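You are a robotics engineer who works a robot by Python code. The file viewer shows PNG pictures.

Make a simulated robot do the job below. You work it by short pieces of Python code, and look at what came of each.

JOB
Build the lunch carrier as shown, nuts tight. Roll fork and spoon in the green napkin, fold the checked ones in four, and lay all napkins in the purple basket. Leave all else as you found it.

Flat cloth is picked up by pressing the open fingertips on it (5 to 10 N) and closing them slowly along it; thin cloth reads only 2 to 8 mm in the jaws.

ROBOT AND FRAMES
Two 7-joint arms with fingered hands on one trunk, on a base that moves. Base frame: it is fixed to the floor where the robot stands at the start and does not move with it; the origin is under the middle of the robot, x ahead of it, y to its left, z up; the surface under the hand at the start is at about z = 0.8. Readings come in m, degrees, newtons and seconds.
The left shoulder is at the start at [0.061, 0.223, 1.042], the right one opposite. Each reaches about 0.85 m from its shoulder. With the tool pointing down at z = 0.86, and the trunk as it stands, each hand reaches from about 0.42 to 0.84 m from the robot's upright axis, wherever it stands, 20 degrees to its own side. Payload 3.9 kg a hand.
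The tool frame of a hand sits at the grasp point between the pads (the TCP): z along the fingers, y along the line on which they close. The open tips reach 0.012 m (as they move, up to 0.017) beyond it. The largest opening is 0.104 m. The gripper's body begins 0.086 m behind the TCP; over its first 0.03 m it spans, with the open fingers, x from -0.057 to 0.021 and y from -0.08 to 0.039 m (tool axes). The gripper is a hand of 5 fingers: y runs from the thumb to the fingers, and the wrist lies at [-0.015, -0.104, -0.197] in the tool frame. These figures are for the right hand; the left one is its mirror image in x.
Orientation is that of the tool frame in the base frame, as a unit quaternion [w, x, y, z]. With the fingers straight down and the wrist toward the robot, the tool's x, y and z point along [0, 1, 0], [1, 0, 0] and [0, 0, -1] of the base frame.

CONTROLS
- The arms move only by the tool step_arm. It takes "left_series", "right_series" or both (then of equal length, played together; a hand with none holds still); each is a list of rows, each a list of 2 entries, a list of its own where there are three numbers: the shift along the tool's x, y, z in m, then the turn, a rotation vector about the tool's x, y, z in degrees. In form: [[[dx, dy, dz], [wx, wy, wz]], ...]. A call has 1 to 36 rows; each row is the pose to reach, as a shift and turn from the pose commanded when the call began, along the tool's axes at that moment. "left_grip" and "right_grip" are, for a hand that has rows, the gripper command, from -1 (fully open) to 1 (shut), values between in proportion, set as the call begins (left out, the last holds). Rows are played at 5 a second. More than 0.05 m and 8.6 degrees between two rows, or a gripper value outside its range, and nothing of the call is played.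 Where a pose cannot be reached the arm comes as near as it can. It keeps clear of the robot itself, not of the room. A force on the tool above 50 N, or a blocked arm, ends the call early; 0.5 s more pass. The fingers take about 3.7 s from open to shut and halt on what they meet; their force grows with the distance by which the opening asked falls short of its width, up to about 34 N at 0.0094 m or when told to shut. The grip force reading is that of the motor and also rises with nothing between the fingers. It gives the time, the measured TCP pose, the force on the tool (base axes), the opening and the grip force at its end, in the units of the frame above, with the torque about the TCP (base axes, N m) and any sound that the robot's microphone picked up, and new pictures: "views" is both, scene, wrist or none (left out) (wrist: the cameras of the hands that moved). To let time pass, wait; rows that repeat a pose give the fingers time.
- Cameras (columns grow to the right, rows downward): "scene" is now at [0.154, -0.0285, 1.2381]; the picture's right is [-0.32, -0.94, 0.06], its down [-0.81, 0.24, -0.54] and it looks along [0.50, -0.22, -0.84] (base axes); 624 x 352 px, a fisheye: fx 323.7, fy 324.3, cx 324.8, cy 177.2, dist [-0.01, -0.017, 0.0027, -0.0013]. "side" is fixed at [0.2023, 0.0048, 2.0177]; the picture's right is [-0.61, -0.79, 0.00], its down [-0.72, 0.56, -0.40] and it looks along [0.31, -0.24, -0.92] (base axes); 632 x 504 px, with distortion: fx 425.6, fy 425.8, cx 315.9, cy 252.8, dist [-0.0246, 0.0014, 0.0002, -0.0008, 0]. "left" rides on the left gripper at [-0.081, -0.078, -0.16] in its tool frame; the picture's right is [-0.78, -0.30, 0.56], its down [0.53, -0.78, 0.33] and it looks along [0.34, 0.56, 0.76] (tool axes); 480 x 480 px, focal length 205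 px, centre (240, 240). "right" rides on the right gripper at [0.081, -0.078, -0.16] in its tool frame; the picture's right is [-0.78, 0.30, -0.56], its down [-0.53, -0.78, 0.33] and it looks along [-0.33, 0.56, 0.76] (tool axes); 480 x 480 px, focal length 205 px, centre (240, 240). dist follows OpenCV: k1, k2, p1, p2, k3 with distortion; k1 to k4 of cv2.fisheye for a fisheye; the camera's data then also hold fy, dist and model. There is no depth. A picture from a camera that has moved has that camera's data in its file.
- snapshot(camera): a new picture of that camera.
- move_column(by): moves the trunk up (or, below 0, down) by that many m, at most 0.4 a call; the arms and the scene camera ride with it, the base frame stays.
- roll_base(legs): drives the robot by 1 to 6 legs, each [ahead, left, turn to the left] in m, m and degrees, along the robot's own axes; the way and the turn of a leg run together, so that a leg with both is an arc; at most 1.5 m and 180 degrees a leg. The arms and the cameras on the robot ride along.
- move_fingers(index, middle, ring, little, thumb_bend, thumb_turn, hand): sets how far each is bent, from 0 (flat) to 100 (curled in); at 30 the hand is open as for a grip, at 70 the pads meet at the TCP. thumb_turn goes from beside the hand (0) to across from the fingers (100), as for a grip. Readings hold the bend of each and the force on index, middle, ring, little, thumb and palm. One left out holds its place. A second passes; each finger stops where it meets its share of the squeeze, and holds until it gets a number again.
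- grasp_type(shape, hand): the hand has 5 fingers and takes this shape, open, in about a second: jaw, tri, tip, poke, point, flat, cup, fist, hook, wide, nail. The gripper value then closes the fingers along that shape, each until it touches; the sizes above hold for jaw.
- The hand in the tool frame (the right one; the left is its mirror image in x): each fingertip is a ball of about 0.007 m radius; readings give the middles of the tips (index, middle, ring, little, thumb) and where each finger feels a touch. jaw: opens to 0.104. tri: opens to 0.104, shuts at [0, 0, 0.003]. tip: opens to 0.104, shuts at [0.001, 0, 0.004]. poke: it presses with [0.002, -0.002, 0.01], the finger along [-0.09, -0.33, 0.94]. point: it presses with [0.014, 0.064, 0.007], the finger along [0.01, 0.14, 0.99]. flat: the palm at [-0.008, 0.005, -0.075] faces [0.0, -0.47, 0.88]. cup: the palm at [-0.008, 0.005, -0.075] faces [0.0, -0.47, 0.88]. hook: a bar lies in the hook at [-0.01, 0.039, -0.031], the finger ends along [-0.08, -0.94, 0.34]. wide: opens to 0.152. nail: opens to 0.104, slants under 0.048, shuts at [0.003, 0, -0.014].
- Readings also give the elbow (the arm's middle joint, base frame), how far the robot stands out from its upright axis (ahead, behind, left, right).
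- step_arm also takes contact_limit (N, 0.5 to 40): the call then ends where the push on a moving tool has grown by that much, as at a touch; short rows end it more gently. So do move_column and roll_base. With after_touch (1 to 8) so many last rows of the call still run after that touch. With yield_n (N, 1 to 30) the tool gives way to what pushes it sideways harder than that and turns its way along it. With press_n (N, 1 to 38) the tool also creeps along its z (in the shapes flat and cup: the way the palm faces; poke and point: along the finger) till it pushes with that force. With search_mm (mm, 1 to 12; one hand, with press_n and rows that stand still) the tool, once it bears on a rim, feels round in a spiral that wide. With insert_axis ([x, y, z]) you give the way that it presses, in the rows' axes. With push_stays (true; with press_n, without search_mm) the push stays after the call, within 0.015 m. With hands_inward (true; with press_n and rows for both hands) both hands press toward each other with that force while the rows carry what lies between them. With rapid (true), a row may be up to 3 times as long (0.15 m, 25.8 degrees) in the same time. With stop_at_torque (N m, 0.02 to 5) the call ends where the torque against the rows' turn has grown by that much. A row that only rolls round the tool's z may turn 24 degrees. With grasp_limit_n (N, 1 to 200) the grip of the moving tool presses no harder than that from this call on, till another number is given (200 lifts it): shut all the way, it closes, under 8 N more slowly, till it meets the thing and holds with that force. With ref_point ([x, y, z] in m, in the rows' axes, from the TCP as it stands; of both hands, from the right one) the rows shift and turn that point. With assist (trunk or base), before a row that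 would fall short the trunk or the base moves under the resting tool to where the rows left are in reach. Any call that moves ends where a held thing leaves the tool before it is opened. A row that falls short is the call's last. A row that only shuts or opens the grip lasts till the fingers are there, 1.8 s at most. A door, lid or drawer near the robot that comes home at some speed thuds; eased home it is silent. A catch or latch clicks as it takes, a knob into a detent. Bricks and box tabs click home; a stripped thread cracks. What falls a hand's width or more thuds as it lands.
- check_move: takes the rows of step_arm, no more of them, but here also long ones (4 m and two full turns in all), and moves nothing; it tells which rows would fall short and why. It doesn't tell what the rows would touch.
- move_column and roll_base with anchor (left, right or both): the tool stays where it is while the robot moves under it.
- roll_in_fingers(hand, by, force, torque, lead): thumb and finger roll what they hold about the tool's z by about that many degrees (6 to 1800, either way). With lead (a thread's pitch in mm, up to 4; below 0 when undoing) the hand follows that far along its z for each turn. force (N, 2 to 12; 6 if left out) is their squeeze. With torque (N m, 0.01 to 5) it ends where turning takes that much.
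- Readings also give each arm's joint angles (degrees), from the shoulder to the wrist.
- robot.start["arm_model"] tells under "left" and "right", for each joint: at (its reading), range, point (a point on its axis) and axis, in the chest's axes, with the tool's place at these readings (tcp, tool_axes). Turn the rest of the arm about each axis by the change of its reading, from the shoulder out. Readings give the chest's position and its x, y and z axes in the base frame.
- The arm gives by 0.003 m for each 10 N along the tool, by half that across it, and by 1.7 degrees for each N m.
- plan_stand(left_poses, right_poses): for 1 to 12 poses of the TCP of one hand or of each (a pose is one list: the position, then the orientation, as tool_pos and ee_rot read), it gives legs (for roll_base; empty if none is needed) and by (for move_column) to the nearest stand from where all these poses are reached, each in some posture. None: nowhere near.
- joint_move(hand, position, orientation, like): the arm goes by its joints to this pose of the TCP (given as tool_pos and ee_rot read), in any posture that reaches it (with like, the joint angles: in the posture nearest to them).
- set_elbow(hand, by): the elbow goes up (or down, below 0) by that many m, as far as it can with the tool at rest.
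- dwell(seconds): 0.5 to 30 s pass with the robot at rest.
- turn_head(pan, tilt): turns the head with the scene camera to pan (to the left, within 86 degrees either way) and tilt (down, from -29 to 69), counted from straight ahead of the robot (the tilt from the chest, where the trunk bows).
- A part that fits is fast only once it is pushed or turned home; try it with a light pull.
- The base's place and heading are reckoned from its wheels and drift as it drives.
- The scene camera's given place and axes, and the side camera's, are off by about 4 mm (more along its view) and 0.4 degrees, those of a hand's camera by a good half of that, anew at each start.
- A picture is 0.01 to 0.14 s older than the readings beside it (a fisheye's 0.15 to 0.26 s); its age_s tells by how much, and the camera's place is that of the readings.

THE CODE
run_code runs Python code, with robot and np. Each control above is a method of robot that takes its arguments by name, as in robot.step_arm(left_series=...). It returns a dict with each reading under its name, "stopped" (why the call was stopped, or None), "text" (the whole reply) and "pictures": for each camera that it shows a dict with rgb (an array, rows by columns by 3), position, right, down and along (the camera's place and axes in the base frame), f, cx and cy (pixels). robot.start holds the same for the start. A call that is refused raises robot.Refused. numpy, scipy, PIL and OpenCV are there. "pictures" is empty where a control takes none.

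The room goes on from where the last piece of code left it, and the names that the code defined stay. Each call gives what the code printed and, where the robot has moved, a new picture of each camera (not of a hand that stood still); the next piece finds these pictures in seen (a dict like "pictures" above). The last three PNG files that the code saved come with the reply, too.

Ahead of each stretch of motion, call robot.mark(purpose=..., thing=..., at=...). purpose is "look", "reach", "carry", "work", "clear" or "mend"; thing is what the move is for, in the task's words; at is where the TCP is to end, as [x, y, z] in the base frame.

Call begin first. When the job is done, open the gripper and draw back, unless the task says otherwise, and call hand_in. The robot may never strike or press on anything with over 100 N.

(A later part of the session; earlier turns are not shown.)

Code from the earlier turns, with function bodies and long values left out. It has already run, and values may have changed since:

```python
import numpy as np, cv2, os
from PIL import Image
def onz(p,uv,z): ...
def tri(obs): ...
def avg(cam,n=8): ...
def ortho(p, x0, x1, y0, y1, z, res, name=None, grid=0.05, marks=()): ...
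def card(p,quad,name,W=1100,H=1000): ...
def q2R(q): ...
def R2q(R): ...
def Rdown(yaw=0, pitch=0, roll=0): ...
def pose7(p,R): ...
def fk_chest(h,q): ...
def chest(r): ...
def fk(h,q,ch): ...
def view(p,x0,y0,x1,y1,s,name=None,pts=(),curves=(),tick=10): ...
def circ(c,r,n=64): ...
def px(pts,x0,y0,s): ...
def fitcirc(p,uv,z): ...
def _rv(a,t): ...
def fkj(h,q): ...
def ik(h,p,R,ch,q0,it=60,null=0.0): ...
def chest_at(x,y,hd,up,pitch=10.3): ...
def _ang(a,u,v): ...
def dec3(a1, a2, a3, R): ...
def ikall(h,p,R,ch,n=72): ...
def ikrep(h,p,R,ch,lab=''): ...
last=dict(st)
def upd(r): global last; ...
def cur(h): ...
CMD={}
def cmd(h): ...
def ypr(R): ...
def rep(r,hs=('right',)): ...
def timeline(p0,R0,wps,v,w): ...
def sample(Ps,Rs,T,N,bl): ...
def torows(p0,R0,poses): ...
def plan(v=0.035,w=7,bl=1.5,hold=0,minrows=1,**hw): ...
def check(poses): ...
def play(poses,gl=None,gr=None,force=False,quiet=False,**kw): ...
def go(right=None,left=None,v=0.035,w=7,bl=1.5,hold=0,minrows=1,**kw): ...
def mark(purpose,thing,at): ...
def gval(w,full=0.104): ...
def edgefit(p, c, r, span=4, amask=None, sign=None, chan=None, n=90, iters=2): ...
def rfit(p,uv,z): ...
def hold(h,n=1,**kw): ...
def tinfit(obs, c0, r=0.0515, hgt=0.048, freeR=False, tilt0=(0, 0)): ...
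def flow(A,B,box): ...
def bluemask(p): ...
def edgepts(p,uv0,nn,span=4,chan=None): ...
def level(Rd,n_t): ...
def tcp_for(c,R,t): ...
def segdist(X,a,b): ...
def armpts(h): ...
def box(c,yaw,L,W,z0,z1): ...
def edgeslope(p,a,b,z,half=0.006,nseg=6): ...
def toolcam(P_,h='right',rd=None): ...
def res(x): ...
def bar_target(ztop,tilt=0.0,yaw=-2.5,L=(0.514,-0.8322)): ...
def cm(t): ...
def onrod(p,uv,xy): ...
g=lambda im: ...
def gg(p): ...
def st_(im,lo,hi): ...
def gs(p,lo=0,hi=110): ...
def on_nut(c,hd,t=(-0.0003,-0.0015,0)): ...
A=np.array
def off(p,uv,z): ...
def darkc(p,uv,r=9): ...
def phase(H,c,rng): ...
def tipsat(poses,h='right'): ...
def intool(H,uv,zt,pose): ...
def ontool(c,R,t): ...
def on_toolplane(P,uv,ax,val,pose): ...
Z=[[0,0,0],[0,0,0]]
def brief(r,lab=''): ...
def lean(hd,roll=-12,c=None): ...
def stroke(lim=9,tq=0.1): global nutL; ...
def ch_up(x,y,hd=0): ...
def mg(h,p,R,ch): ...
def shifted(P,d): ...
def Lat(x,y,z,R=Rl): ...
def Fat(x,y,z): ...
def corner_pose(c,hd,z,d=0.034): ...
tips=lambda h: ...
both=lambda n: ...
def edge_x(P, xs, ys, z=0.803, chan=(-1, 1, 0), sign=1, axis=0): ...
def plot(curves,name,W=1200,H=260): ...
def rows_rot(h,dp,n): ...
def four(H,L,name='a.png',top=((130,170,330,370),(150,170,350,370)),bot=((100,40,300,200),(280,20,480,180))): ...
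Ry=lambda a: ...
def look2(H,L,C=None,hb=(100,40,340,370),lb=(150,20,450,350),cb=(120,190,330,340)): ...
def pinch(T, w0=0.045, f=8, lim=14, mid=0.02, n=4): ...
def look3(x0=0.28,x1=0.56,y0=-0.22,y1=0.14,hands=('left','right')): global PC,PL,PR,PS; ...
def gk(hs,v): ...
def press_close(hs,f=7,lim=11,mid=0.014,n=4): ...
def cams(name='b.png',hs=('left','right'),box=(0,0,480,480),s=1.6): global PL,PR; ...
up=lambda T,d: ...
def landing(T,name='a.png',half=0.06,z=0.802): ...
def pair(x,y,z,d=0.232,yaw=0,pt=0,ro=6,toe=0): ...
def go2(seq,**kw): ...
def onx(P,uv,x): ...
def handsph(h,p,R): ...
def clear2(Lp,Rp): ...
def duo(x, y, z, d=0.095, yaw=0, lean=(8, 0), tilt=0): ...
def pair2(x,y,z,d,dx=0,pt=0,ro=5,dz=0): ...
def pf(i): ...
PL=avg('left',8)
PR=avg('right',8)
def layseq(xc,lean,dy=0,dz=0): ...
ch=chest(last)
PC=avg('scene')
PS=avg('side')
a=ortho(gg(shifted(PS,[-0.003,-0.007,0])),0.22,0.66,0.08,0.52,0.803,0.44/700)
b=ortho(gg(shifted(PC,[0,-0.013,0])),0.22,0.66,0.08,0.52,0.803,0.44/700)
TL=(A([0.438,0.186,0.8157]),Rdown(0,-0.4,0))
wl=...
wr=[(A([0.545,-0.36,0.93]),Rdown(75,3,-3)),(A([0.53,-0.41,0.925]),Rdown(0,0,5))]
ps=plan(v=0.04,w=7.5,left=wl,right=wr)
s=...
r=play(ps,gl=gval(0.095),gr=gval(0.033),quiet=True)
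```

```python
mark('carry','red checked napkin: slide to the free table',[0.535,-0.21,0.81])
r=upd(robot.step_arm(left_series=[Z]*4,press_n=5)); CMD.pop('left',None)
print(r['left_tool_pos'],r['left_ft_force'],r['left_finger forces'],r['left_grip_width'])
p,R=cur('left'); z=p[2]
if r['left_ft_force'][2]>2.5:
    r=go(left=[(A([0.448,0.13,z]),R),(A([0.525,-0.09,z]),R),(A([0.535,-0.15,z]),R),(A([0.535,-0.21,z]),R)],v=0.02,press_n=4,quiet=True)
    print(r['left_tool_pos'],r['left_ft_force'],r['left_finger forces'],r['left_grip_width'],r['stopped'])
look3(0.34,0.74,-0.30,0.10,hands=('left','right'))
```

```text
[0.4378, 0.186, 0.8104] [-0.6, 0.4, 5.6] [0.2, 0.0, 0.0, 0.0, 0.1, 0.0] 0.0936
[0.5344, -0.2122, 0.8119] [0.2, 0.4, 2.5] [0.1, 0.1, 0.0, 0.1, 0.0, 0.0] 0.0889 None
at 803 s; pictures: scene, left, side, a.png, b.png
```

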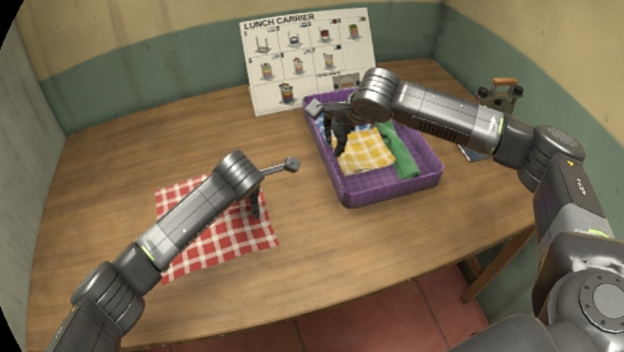

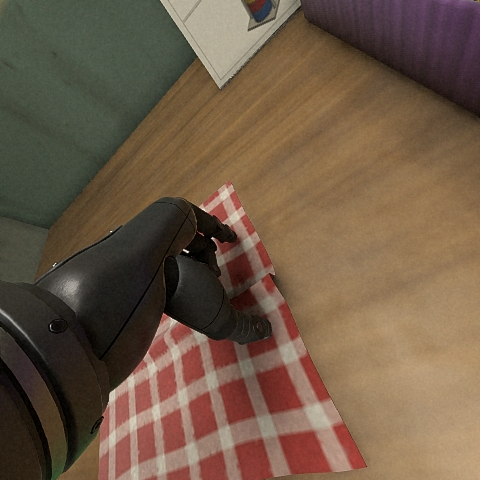

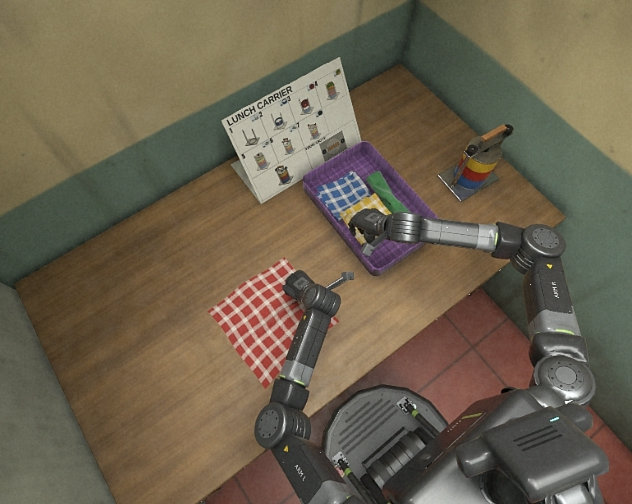

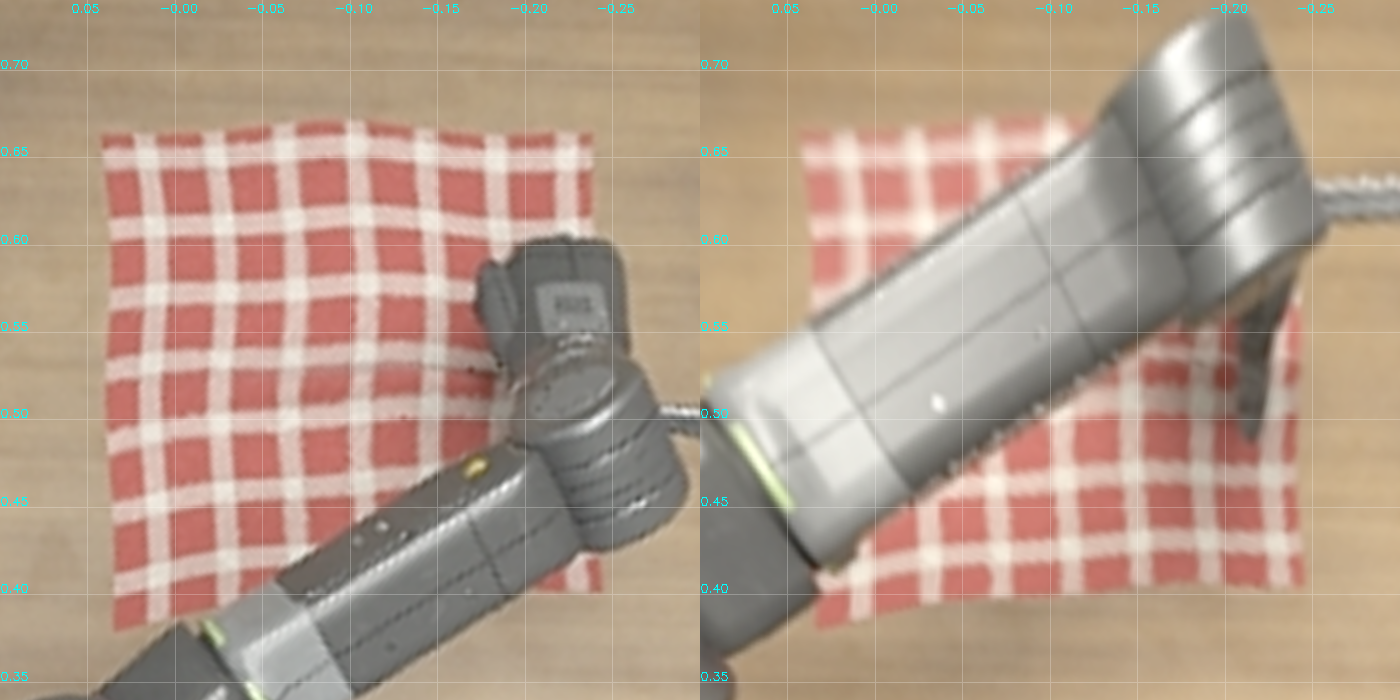

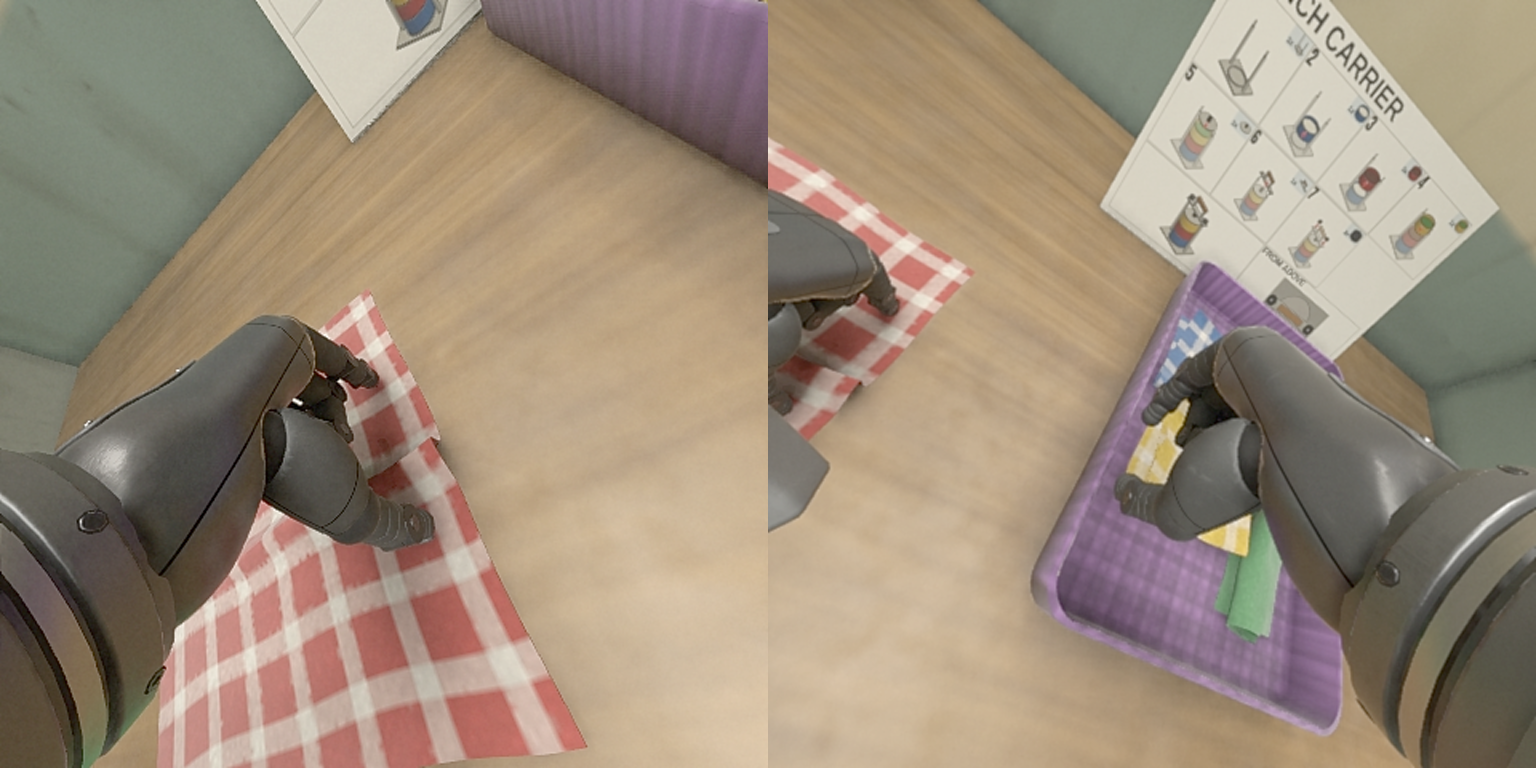

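```python
mark('reach','red checked napkin: pinch along its middle line',[0.532,-0.209,0.812])
p,R=cur('left')
r=go(left=[(p+[0,0.002,0.024],R)],v=0.014,quiet=True)
TL=(A([0.5235,0.006,0.815]),Rdown(0,0.0,-3)); TR=(A([0.532,-0.209,0.815]),Rdown(0,-1.0,3))
ps=plan(v=0.035,left=[(A([0.528,-0.08,0.858]),TL[1]),up(TL,0.028)],right=[(A([0.531,-0.33,0.915]),TR[1]),(A([0.532,-0.24,0.875]),TR[1]),up(TR,0.028)+(0.02,)])
print(len(ps['left']),[float(clear2(a,b)[0]) for a,b in zip(ps['left'],ps['right'])])
r=play(ps,gl=gval(0.033),quiet=True)
for h in('left','right'): print(h,r[h+'_tool_pos'],np.round(ypr(cur(h)[1]),1),r[h+'_grip_width'],r[h+'_ft_force'],r['stopped'])
ims=[]
for h,T in(('left',TL),('right',TR)):
    P=avg(h,4); ims.append(ortho(gg(P),0.36,0.70,T[0][1]-0.12,T[0][1]+0.12,0.802,0.34/900,grid=0.02,marks=[(T[0][0]+0.026,T[0][1],0.007),(T[0][0]-0.026,T[0][1],0.007)]))
Image.fromarray(np.hstack(ims)).save('a.png'); cams('b.png')
```

```text
9 [0.06, 0.049, 0.036, 0.021, 0.008, 0.003, 0.012, 0.023, 0.027]
left [0.5238, 0.0084, 0.8402] [-0.4 -0.1 -2.8] 0.032 [0.3, 0.1, 0.0] None
right [0.5315, -0.2084, 0.8426] [ 0.1 -0.8  2.8] 0.0328 [-0.7, -0.6, -0.2] None
at 808 s; pictures: scene, right, left, side, a.png, b.png
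```

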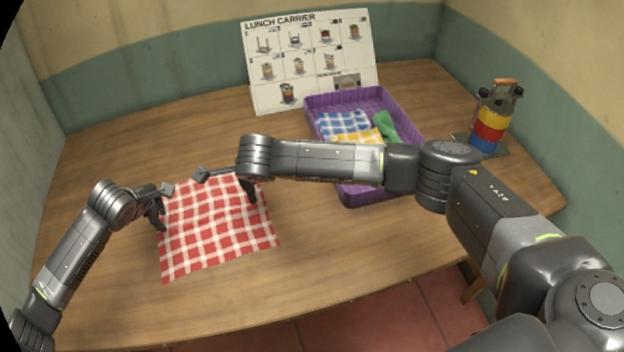

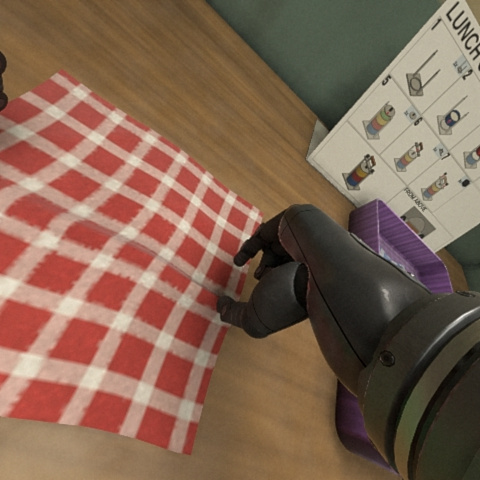

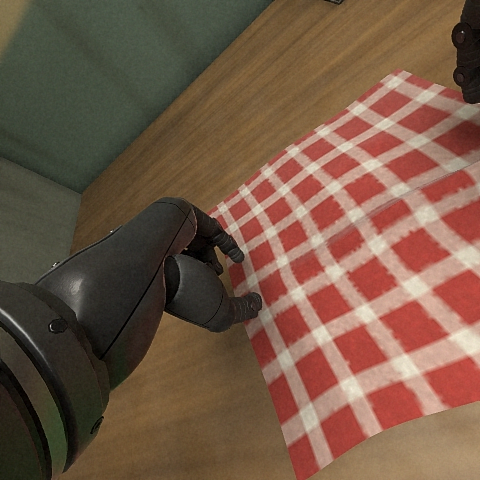

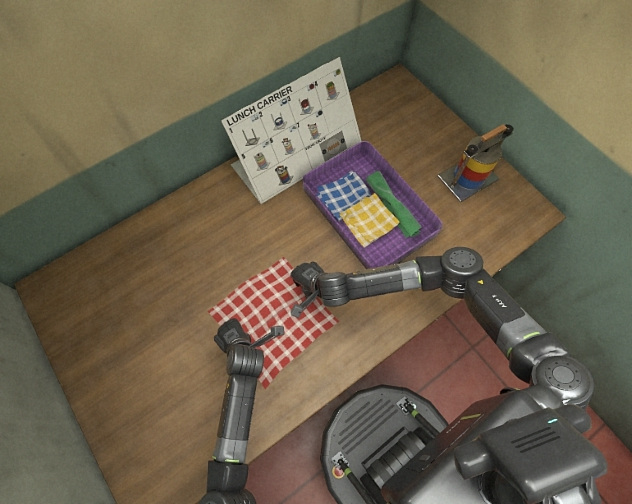

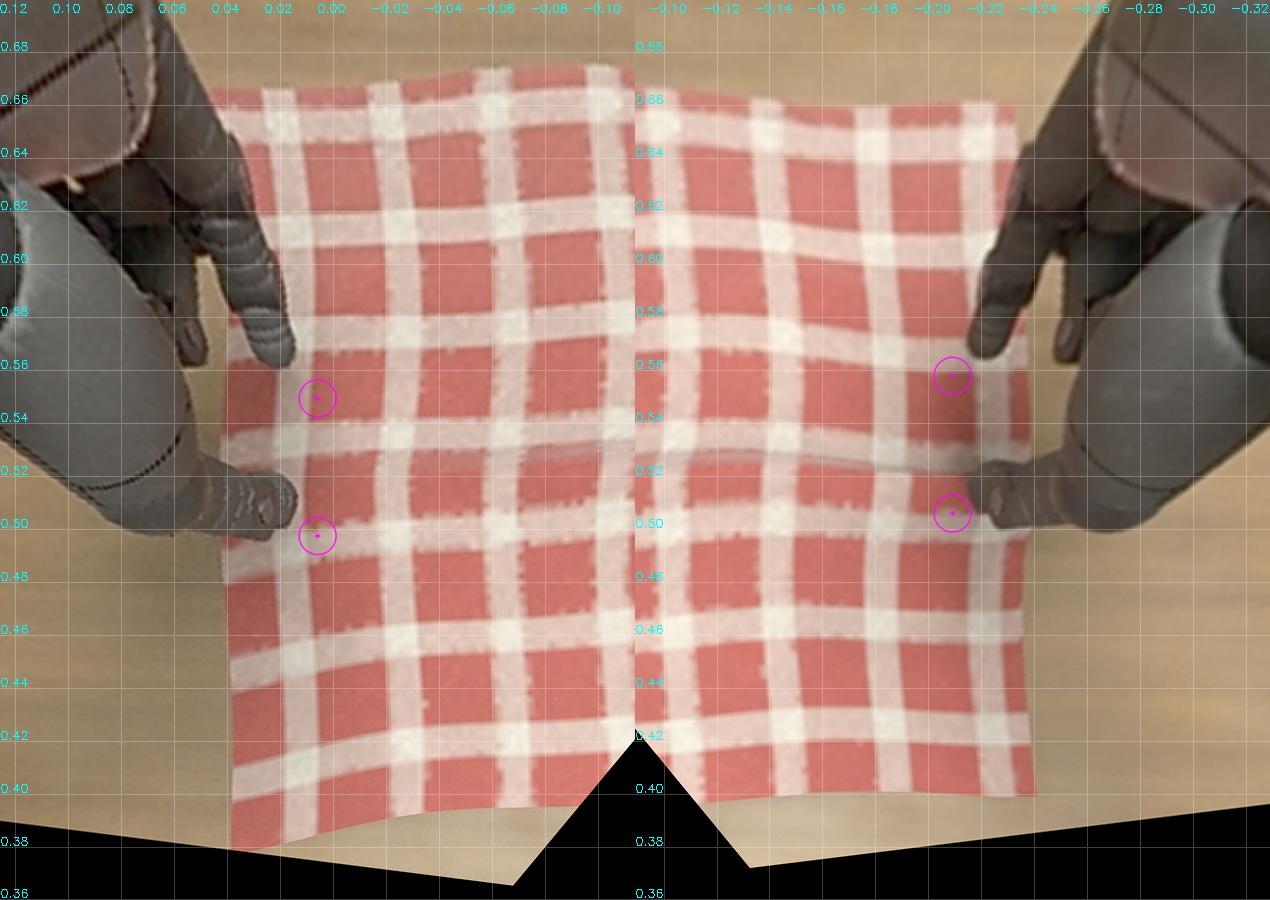

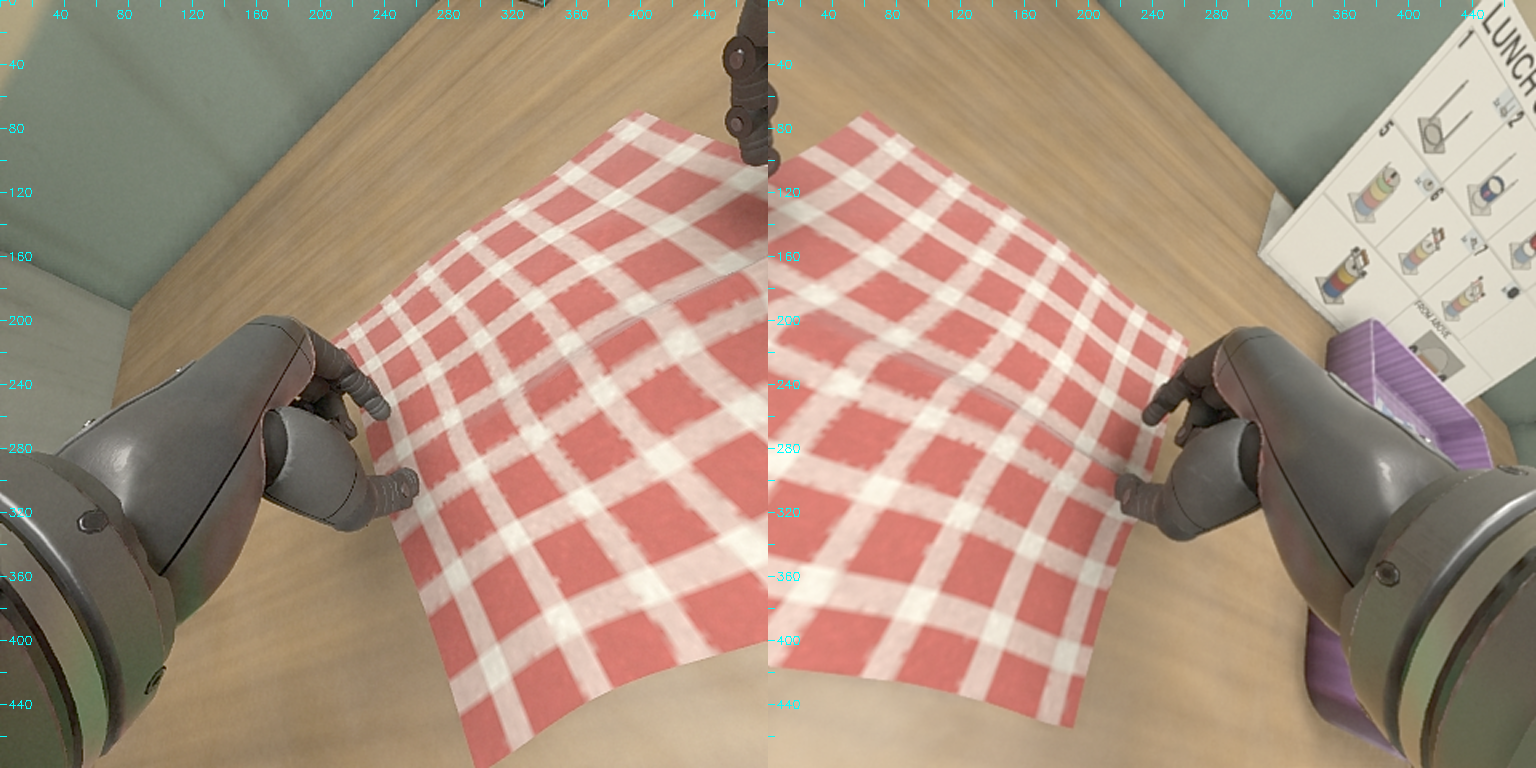

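```python
TL=(A([0.527,0.008,0.8155]),Rdown(0,0.1,-3)); TR=(A([0.5315,-0.208,0.8155]),Rdown(0,-1.1,3))
r=go(left=[TL],right=[TR],v=0.01,gl=gval(0.039),gr=gval(0.039),quiet=True)
for h in('left','right'): print(h,r[h+'_tool_pos'],np.round(ypr(cur(h)[1]),1),r[h+'_grip_width'],r[h+'_ft_force'],r['stopped'])
mark('work','red checked napkin: fold in half',[0.5315,-0.208,0.811])
r=press_close(['left','right'],f=8,lim=12)
cams('b.png',box=(120,160,360,400),s=3)
```

```text
left [0.5271, 0.0104, 0.813] [-0.4 -0.1 -2.8] 0.0371 [0.4, 0.1, -0.1] None
right [0.5313, -0.2077, 0.8154] [ 0.1 -0.9  2.8] 0.0394 [-0.3, -0.3, 0.1] None
left press [0.5278, 0.0094, 0.8119] [-0.2, 1.3, 7.8] [0.0, 0.1, 0.2, 0.1, 0.1, 0.1] 0.0398 [0.0, 0.0263, 0.0041] [0.0007, -0.0278, 0.003]
right press [0.5316, -0.2057, 0.812] [-1.3, -1.2, 8.3] [0.9, 0.1, 0.0, 0.1, 0.1, 0.0] 0.0386 [-0.001, 0.0252, 0.0033] [-0.0001, -0.0273, 0.0031]
left shut 812.8 [0.5276, 0.0088, 0.8105] [-0.1, -0.6, 5.3] w 0.0125 gf 12.8 [-0.0021, 0.007, 0.0017] [-0.0004, -0.0075, 0.0011]
right shut 812.8 [0.5312, -0.2059, 0.8102] [-1.4, -0.2, 6.3] w 0.0113 gf 11.8 [0.0018, 0.0057, 0.0018] [0.001, -0.0095, 0.0007]
at 813 s; pictures: scene, right, left, side, b.png
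```

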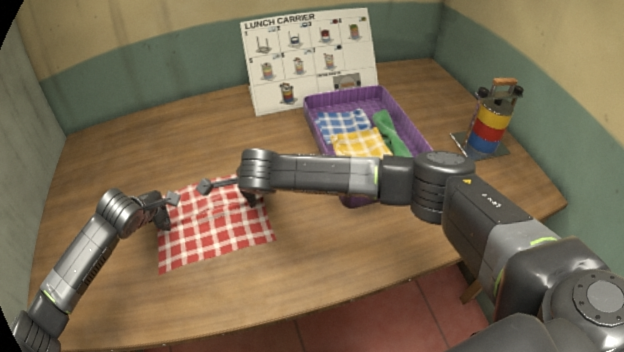

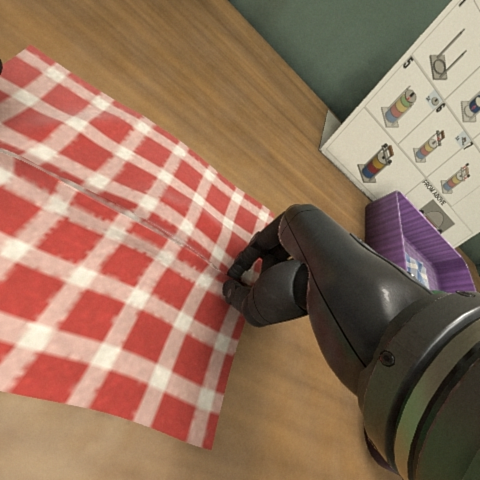

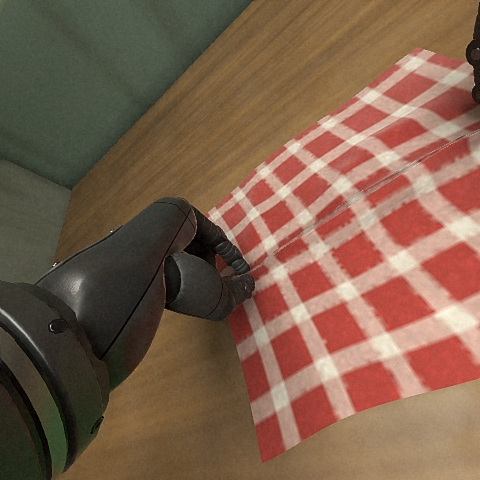

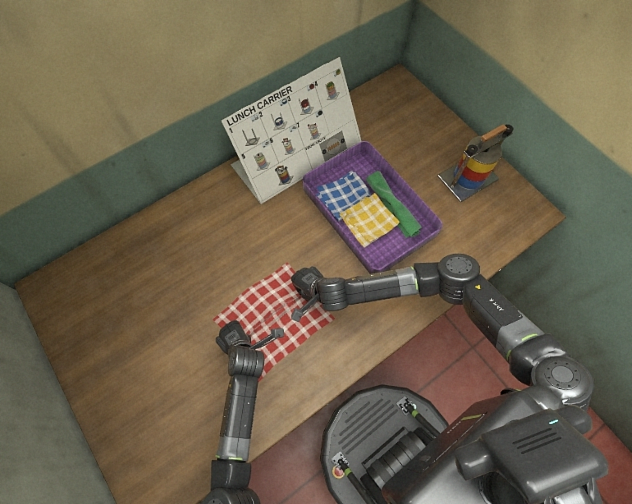

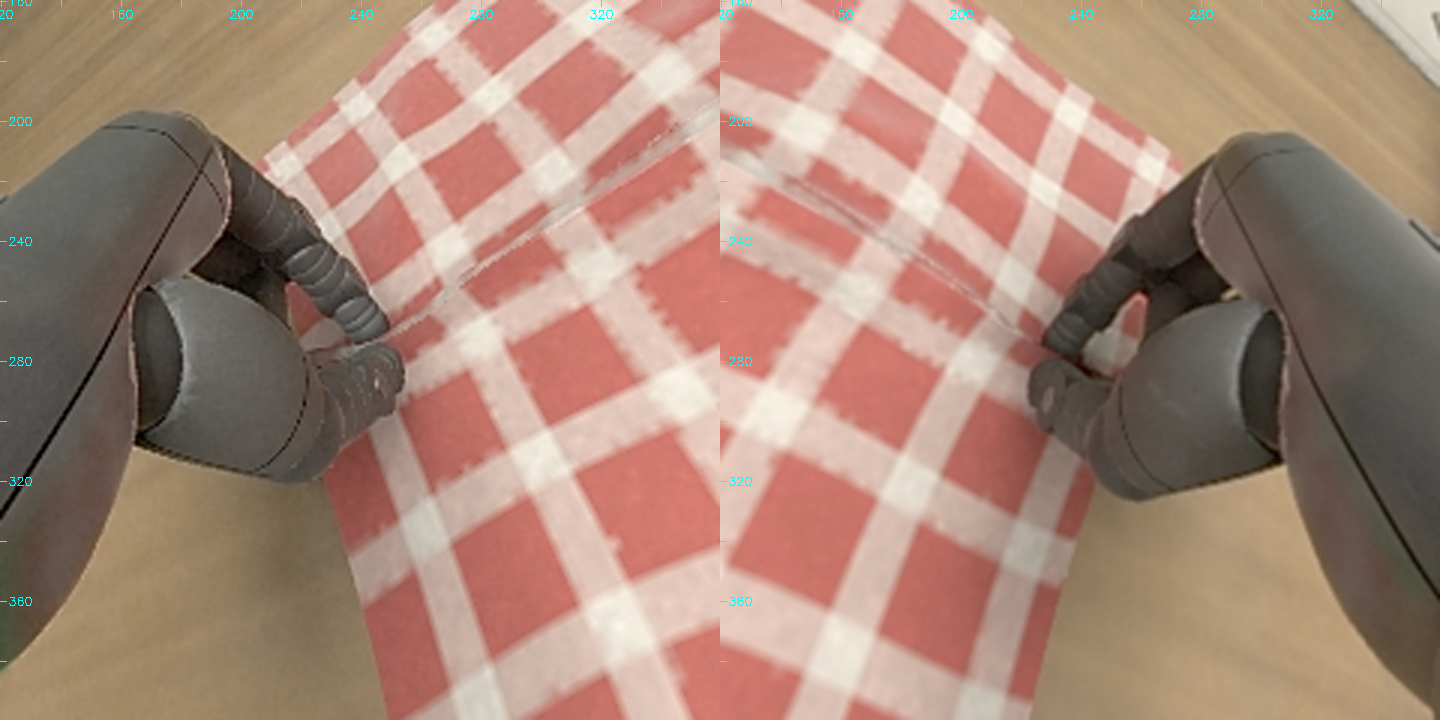

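```python
Lp,Rp=cur('left'),cur('right')
r=go(left=[up(Lp,0.012)+(0.004,),(Lp[0]+[0,-0.0015,0.05],Lp[1],0.012)],right=[up(Rp,0.012)+(0.004,),(Rp[0]+[0,0.001,0.05],Rp[1],0.012)],quiet=True)
for h in('left','right'): print(h,r[h+'_tool_pos'],r[h+'_grip_width'],r[h+'_grasp_force'],r[h+'_ft_force'],r['stopped'])
if min(r['left_grip_width'],r['right_grip_width'])>0.003:
    r=go(left=[(A([0.53,0.006,0.945]),Lp[1])],right=[(A([0.53,-0.2045,0.945]),Rp[1])],v=0.02,quiet=True)
    for h in('left','right'): print(h,r[h+'_tool_pos'],r[h+'_grip_width'],r[h+'_grasp_force'],r[h+'_ft_force'],r['stopped'])
cams('b.png')
PC=avg('scene'); view(gg(PC),100,120,340,320,4,'a.png')
```

```text
left [0.5278, 0.0086, 0.8572] 0.009 11.9 [0.1, 0.1, -0.3] None
right [0.5318, -0.2061, 0.8567] 0.007 11.9 [-0.6, -0.4, -0.3] None
left [0.5299, 0.0078, 0.9411] 0.009 12.0 [0.3, 0.1, -0.3] None
right [0.5308, -0.2056, 0.9411] 0.007 12.6 [-0.5, -0.3, -0.2] None
at 818 s; pictures: scene, right, left, side, b.png, a.png
```

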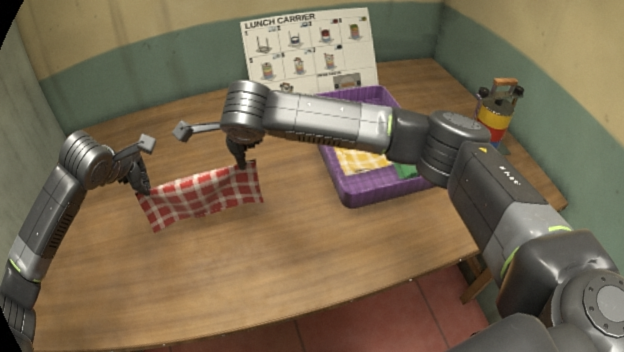

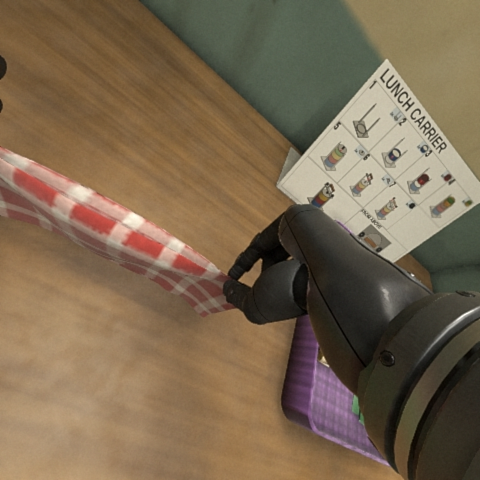

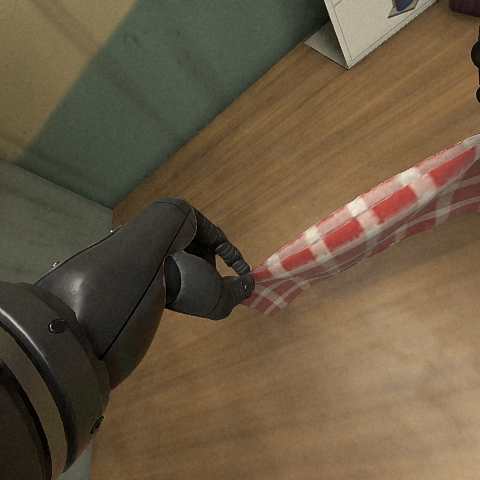

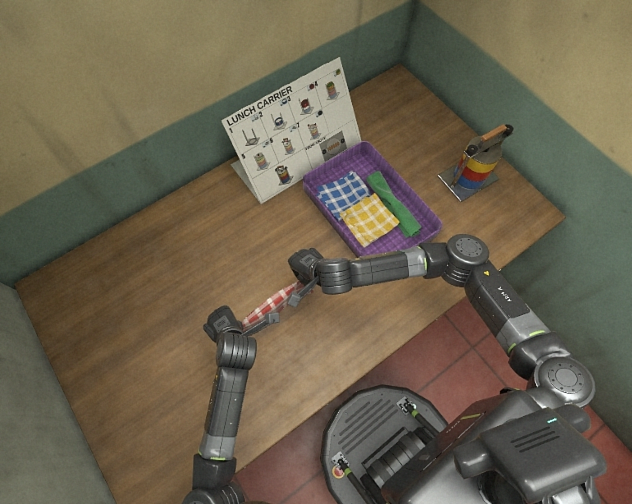

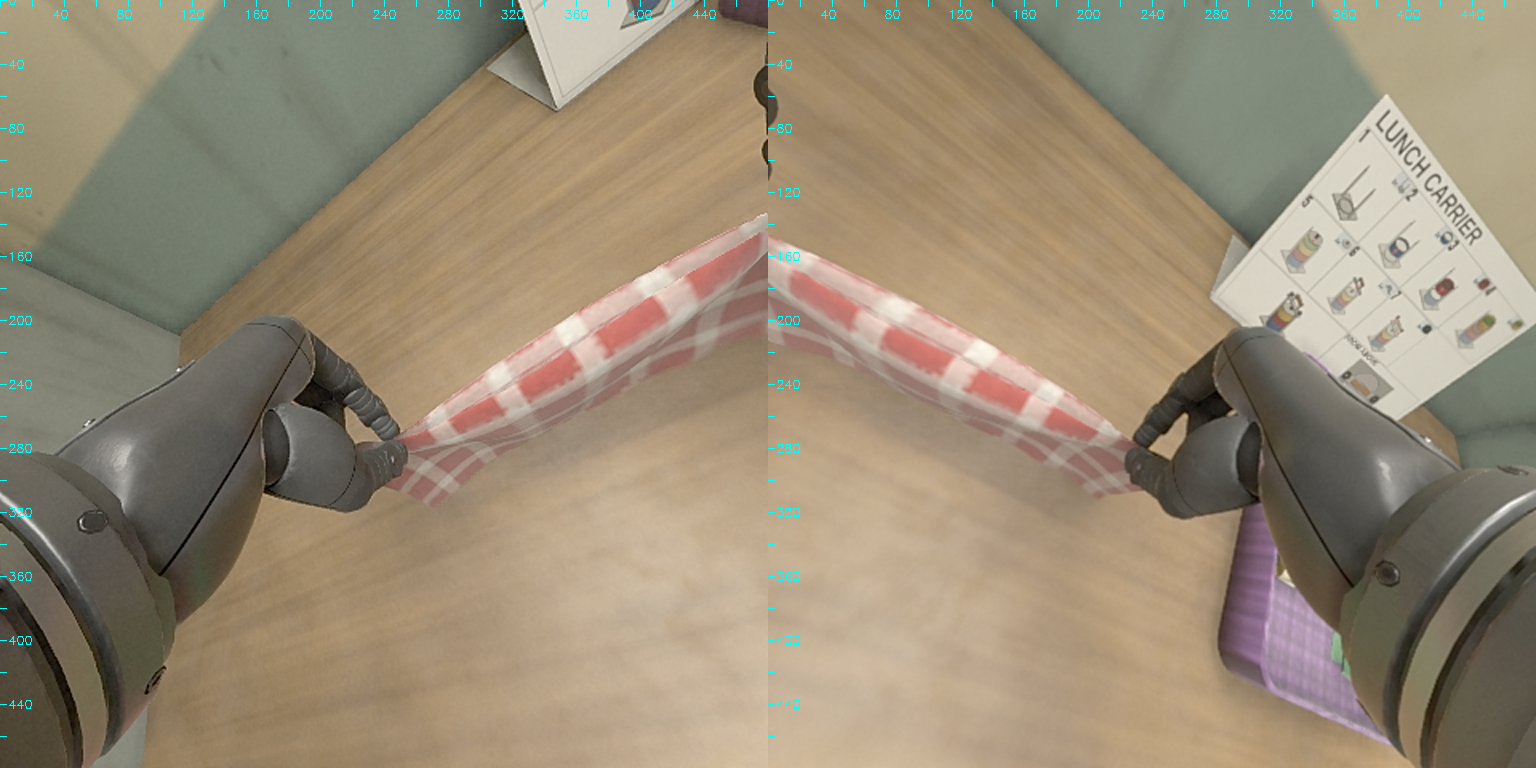

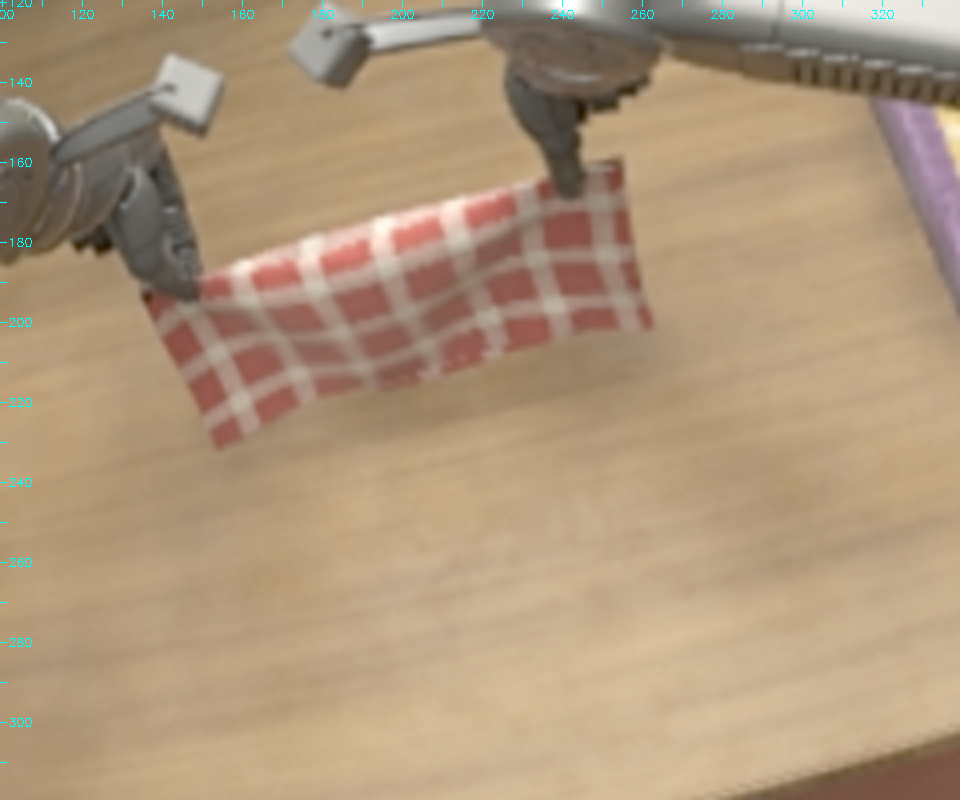

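```python
PCs=shifted(PC,[0,-0.013,0])
try:
    print(tri([(PL,(270,316)),(PCs,(153,231.5))]))
except Exception as e:
    print(e)
def lp(x,z,pt=0): return {'left':(A([x,0.0075,z]),Rdown(0,pt,-3)),'right':(A([x,-0.2055,z]),Rdown(0,pt-1,3))}
seq=[lp(0.50,0.926),lp(0.455,0.908),lp(0.40,0.872),lp(0.36,0.838),lp(0.345,0.822)]
ps=plan(v=0.016,right=[s['right'] for s in seq],left=[s['left'] for s in seq]); print(len(ps['left']),check(ps))
```

```text
(array([0.5152, 0.0413, 0.8192]), [array([ 0.5, -0.3]), array([-0.3,  0. ])])
16 every row is in reach
at 818 s; pictures: scene, side
```

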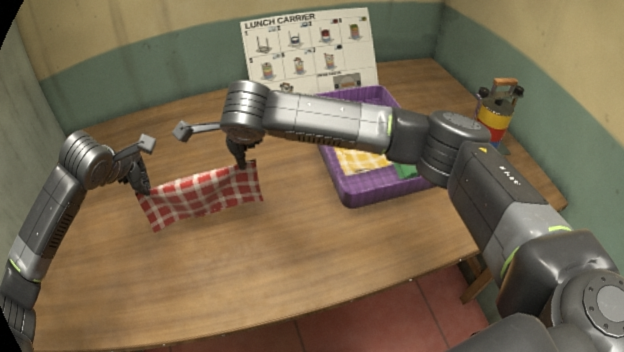

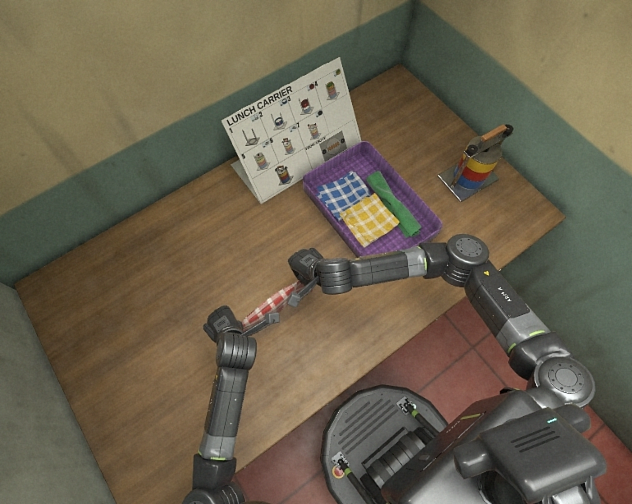

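```python
seq=[lp(0.518,0.923),lp(0.46,0.906),lp(0.405,0.872),lp(0.363,0.838),lp(0.345,0.8215)]
vs=[0.012,0.016,0.016,0.014,0.01]
r=go(right=[s['right']+(v,) for s,v in zip(seq,vs)],left=[s['left']+(v,) for s,v in zip(seq,vs)],quiet=True)
for h in('left','right'): print(h,r[h+'_tool_pos'],r[h+'_grip_width'],r[h+'_grasp_force'],r[h+'_ft_force'],r['stopped'])
look3(0.26,0.62,-0.28,0.08)
```

```text
left [0.3442, 0.0079, 0.8186] 0.009 12.1 [0.2, 0.1, -0.1] None
right [0.3447, -0.2063, 0.8196] 0.007 12.6 [-0.5, -0.6, 0.2] None
at 822 s; pictures: scene, right, left, side, a.png, b.png
```

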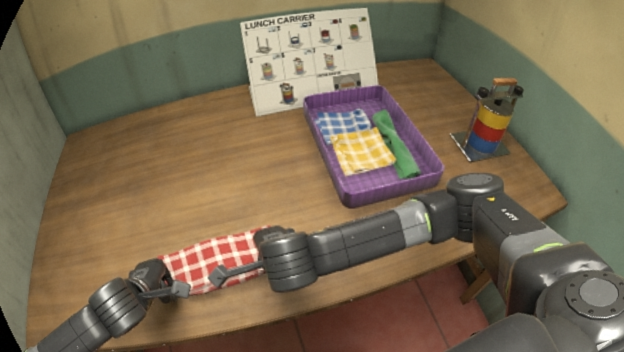

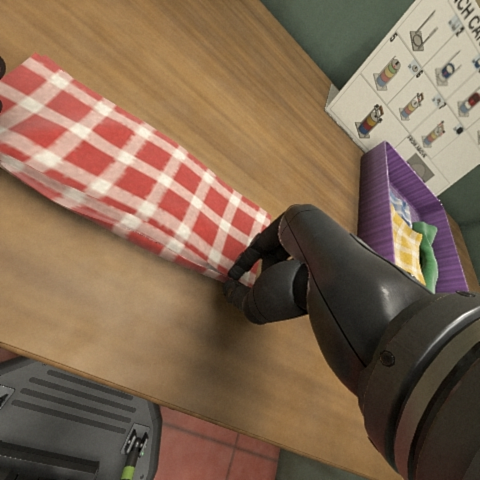

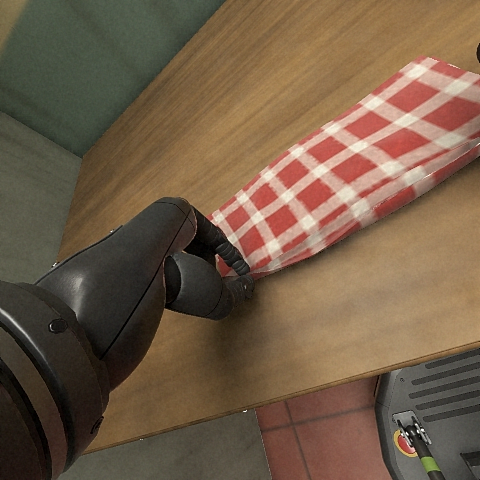

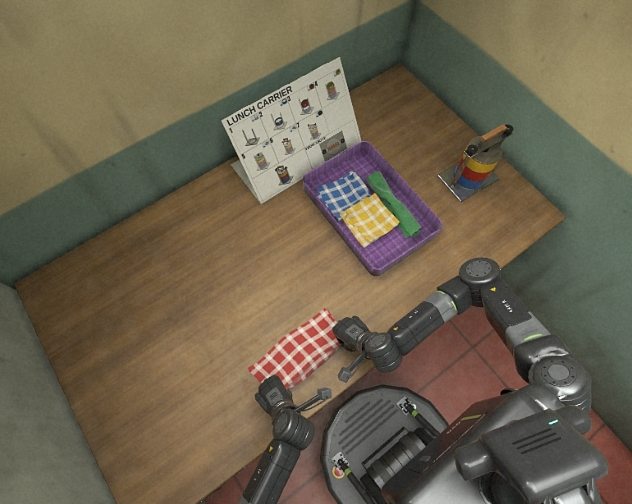

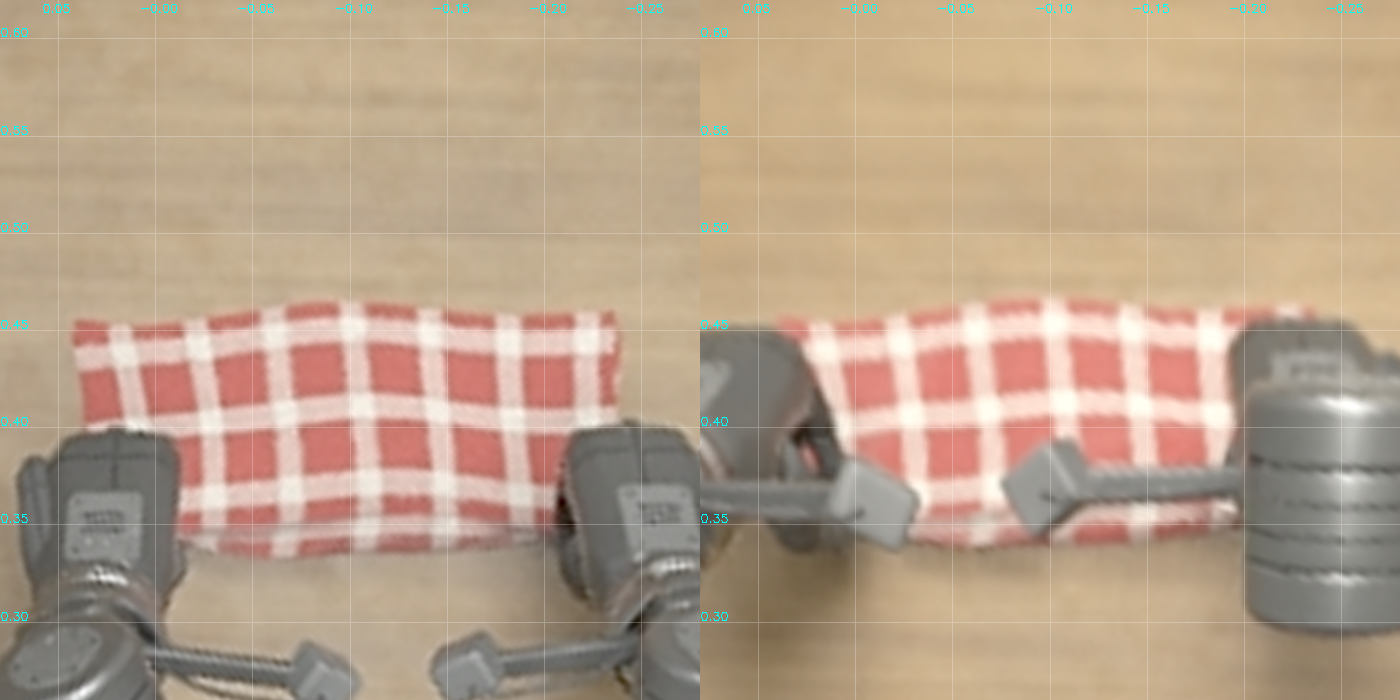

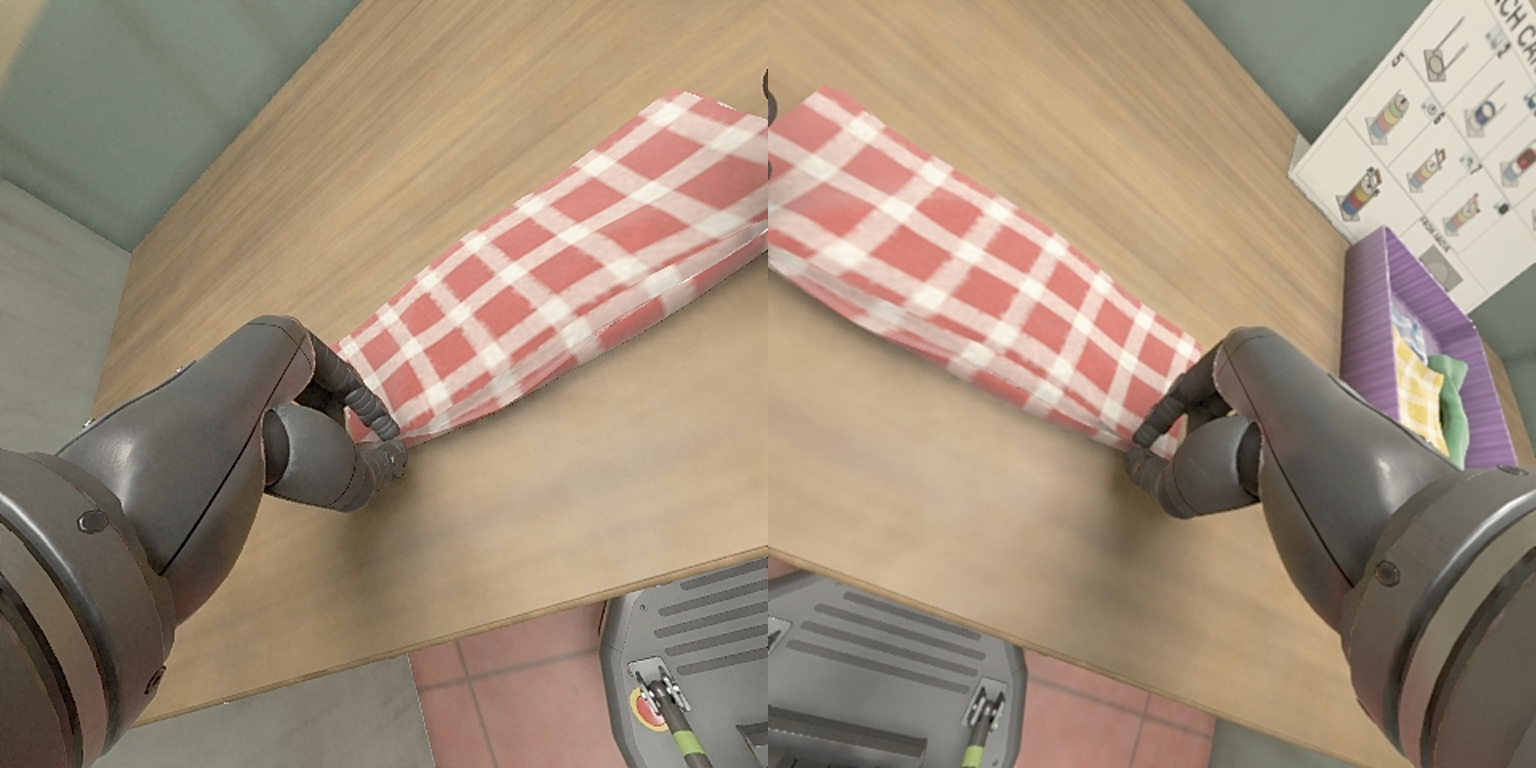

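```python
mark('clear','red checked napkin',[0.345,-0.2055,0.865])
r=go2([lp(0.337,0.822)],minrows=5,gl=gval(0.033),gr=gval(0.033),quiet=True)
for h in('left','right'): print(h,r[h+'_tool_pos'],r[h+'_grip_width'],r[h+'_grasp_force'],r[h+'_ft_force'],r['stopped'])
s1=lp(0.333,0.84); s2={'left':(A([0.338,0.012,0.868]),Rdown(-8,-2,-2)),'right':(A([0.345,-0.21,0.868]),Rdown(8,-3,3))}
print(clear2(s2['left'],s2['right']))
r=go(right=[s1['right']+(0.012,),s2['right']+(0.02,)],left=[s1['left']+(0.012,),s2['left']+(0.02,)],quiet=True)
for h in('left','right'): print(h,r[h+'_tool_pos'],r[h+'_grip_width'],r[h+'_grasp_force'],r[h+'_ft_force'],r['stopped'])
cams('b.png')
a=ortho(gg(PL),0.28,0.50,-0.27,0.07,0.804,0.34/1000,grid=0.02); b=ortho(gg(PR),0.28,0.50,-0.27,0.07,0.804,0.34/1000,grid=0.02)
Image.fromarray(np.vstack([a,b])).save('a.png')
```

```text
left [0.337, 0.0076, 0.8191] 0.0324 0.0 [0.3, 0.2, 0.1] None
right [0.3371, -0.2067, 0.8201] 0.0355 0.0 [-0.4, -0.2, 0.2] None
(np.float64(0.052), 13, 13)
left [0.3385, 0.012, 0.8643] 0.0324 0.1 [0.1, 0.1, -0.2] None
right [0.3452, -0.211, 0.8655] 0.0355 0.1 [-0.5, -0.6, -0.3] None
at 826 s; pictures: scene, right, left, side, b.png, a.png
```

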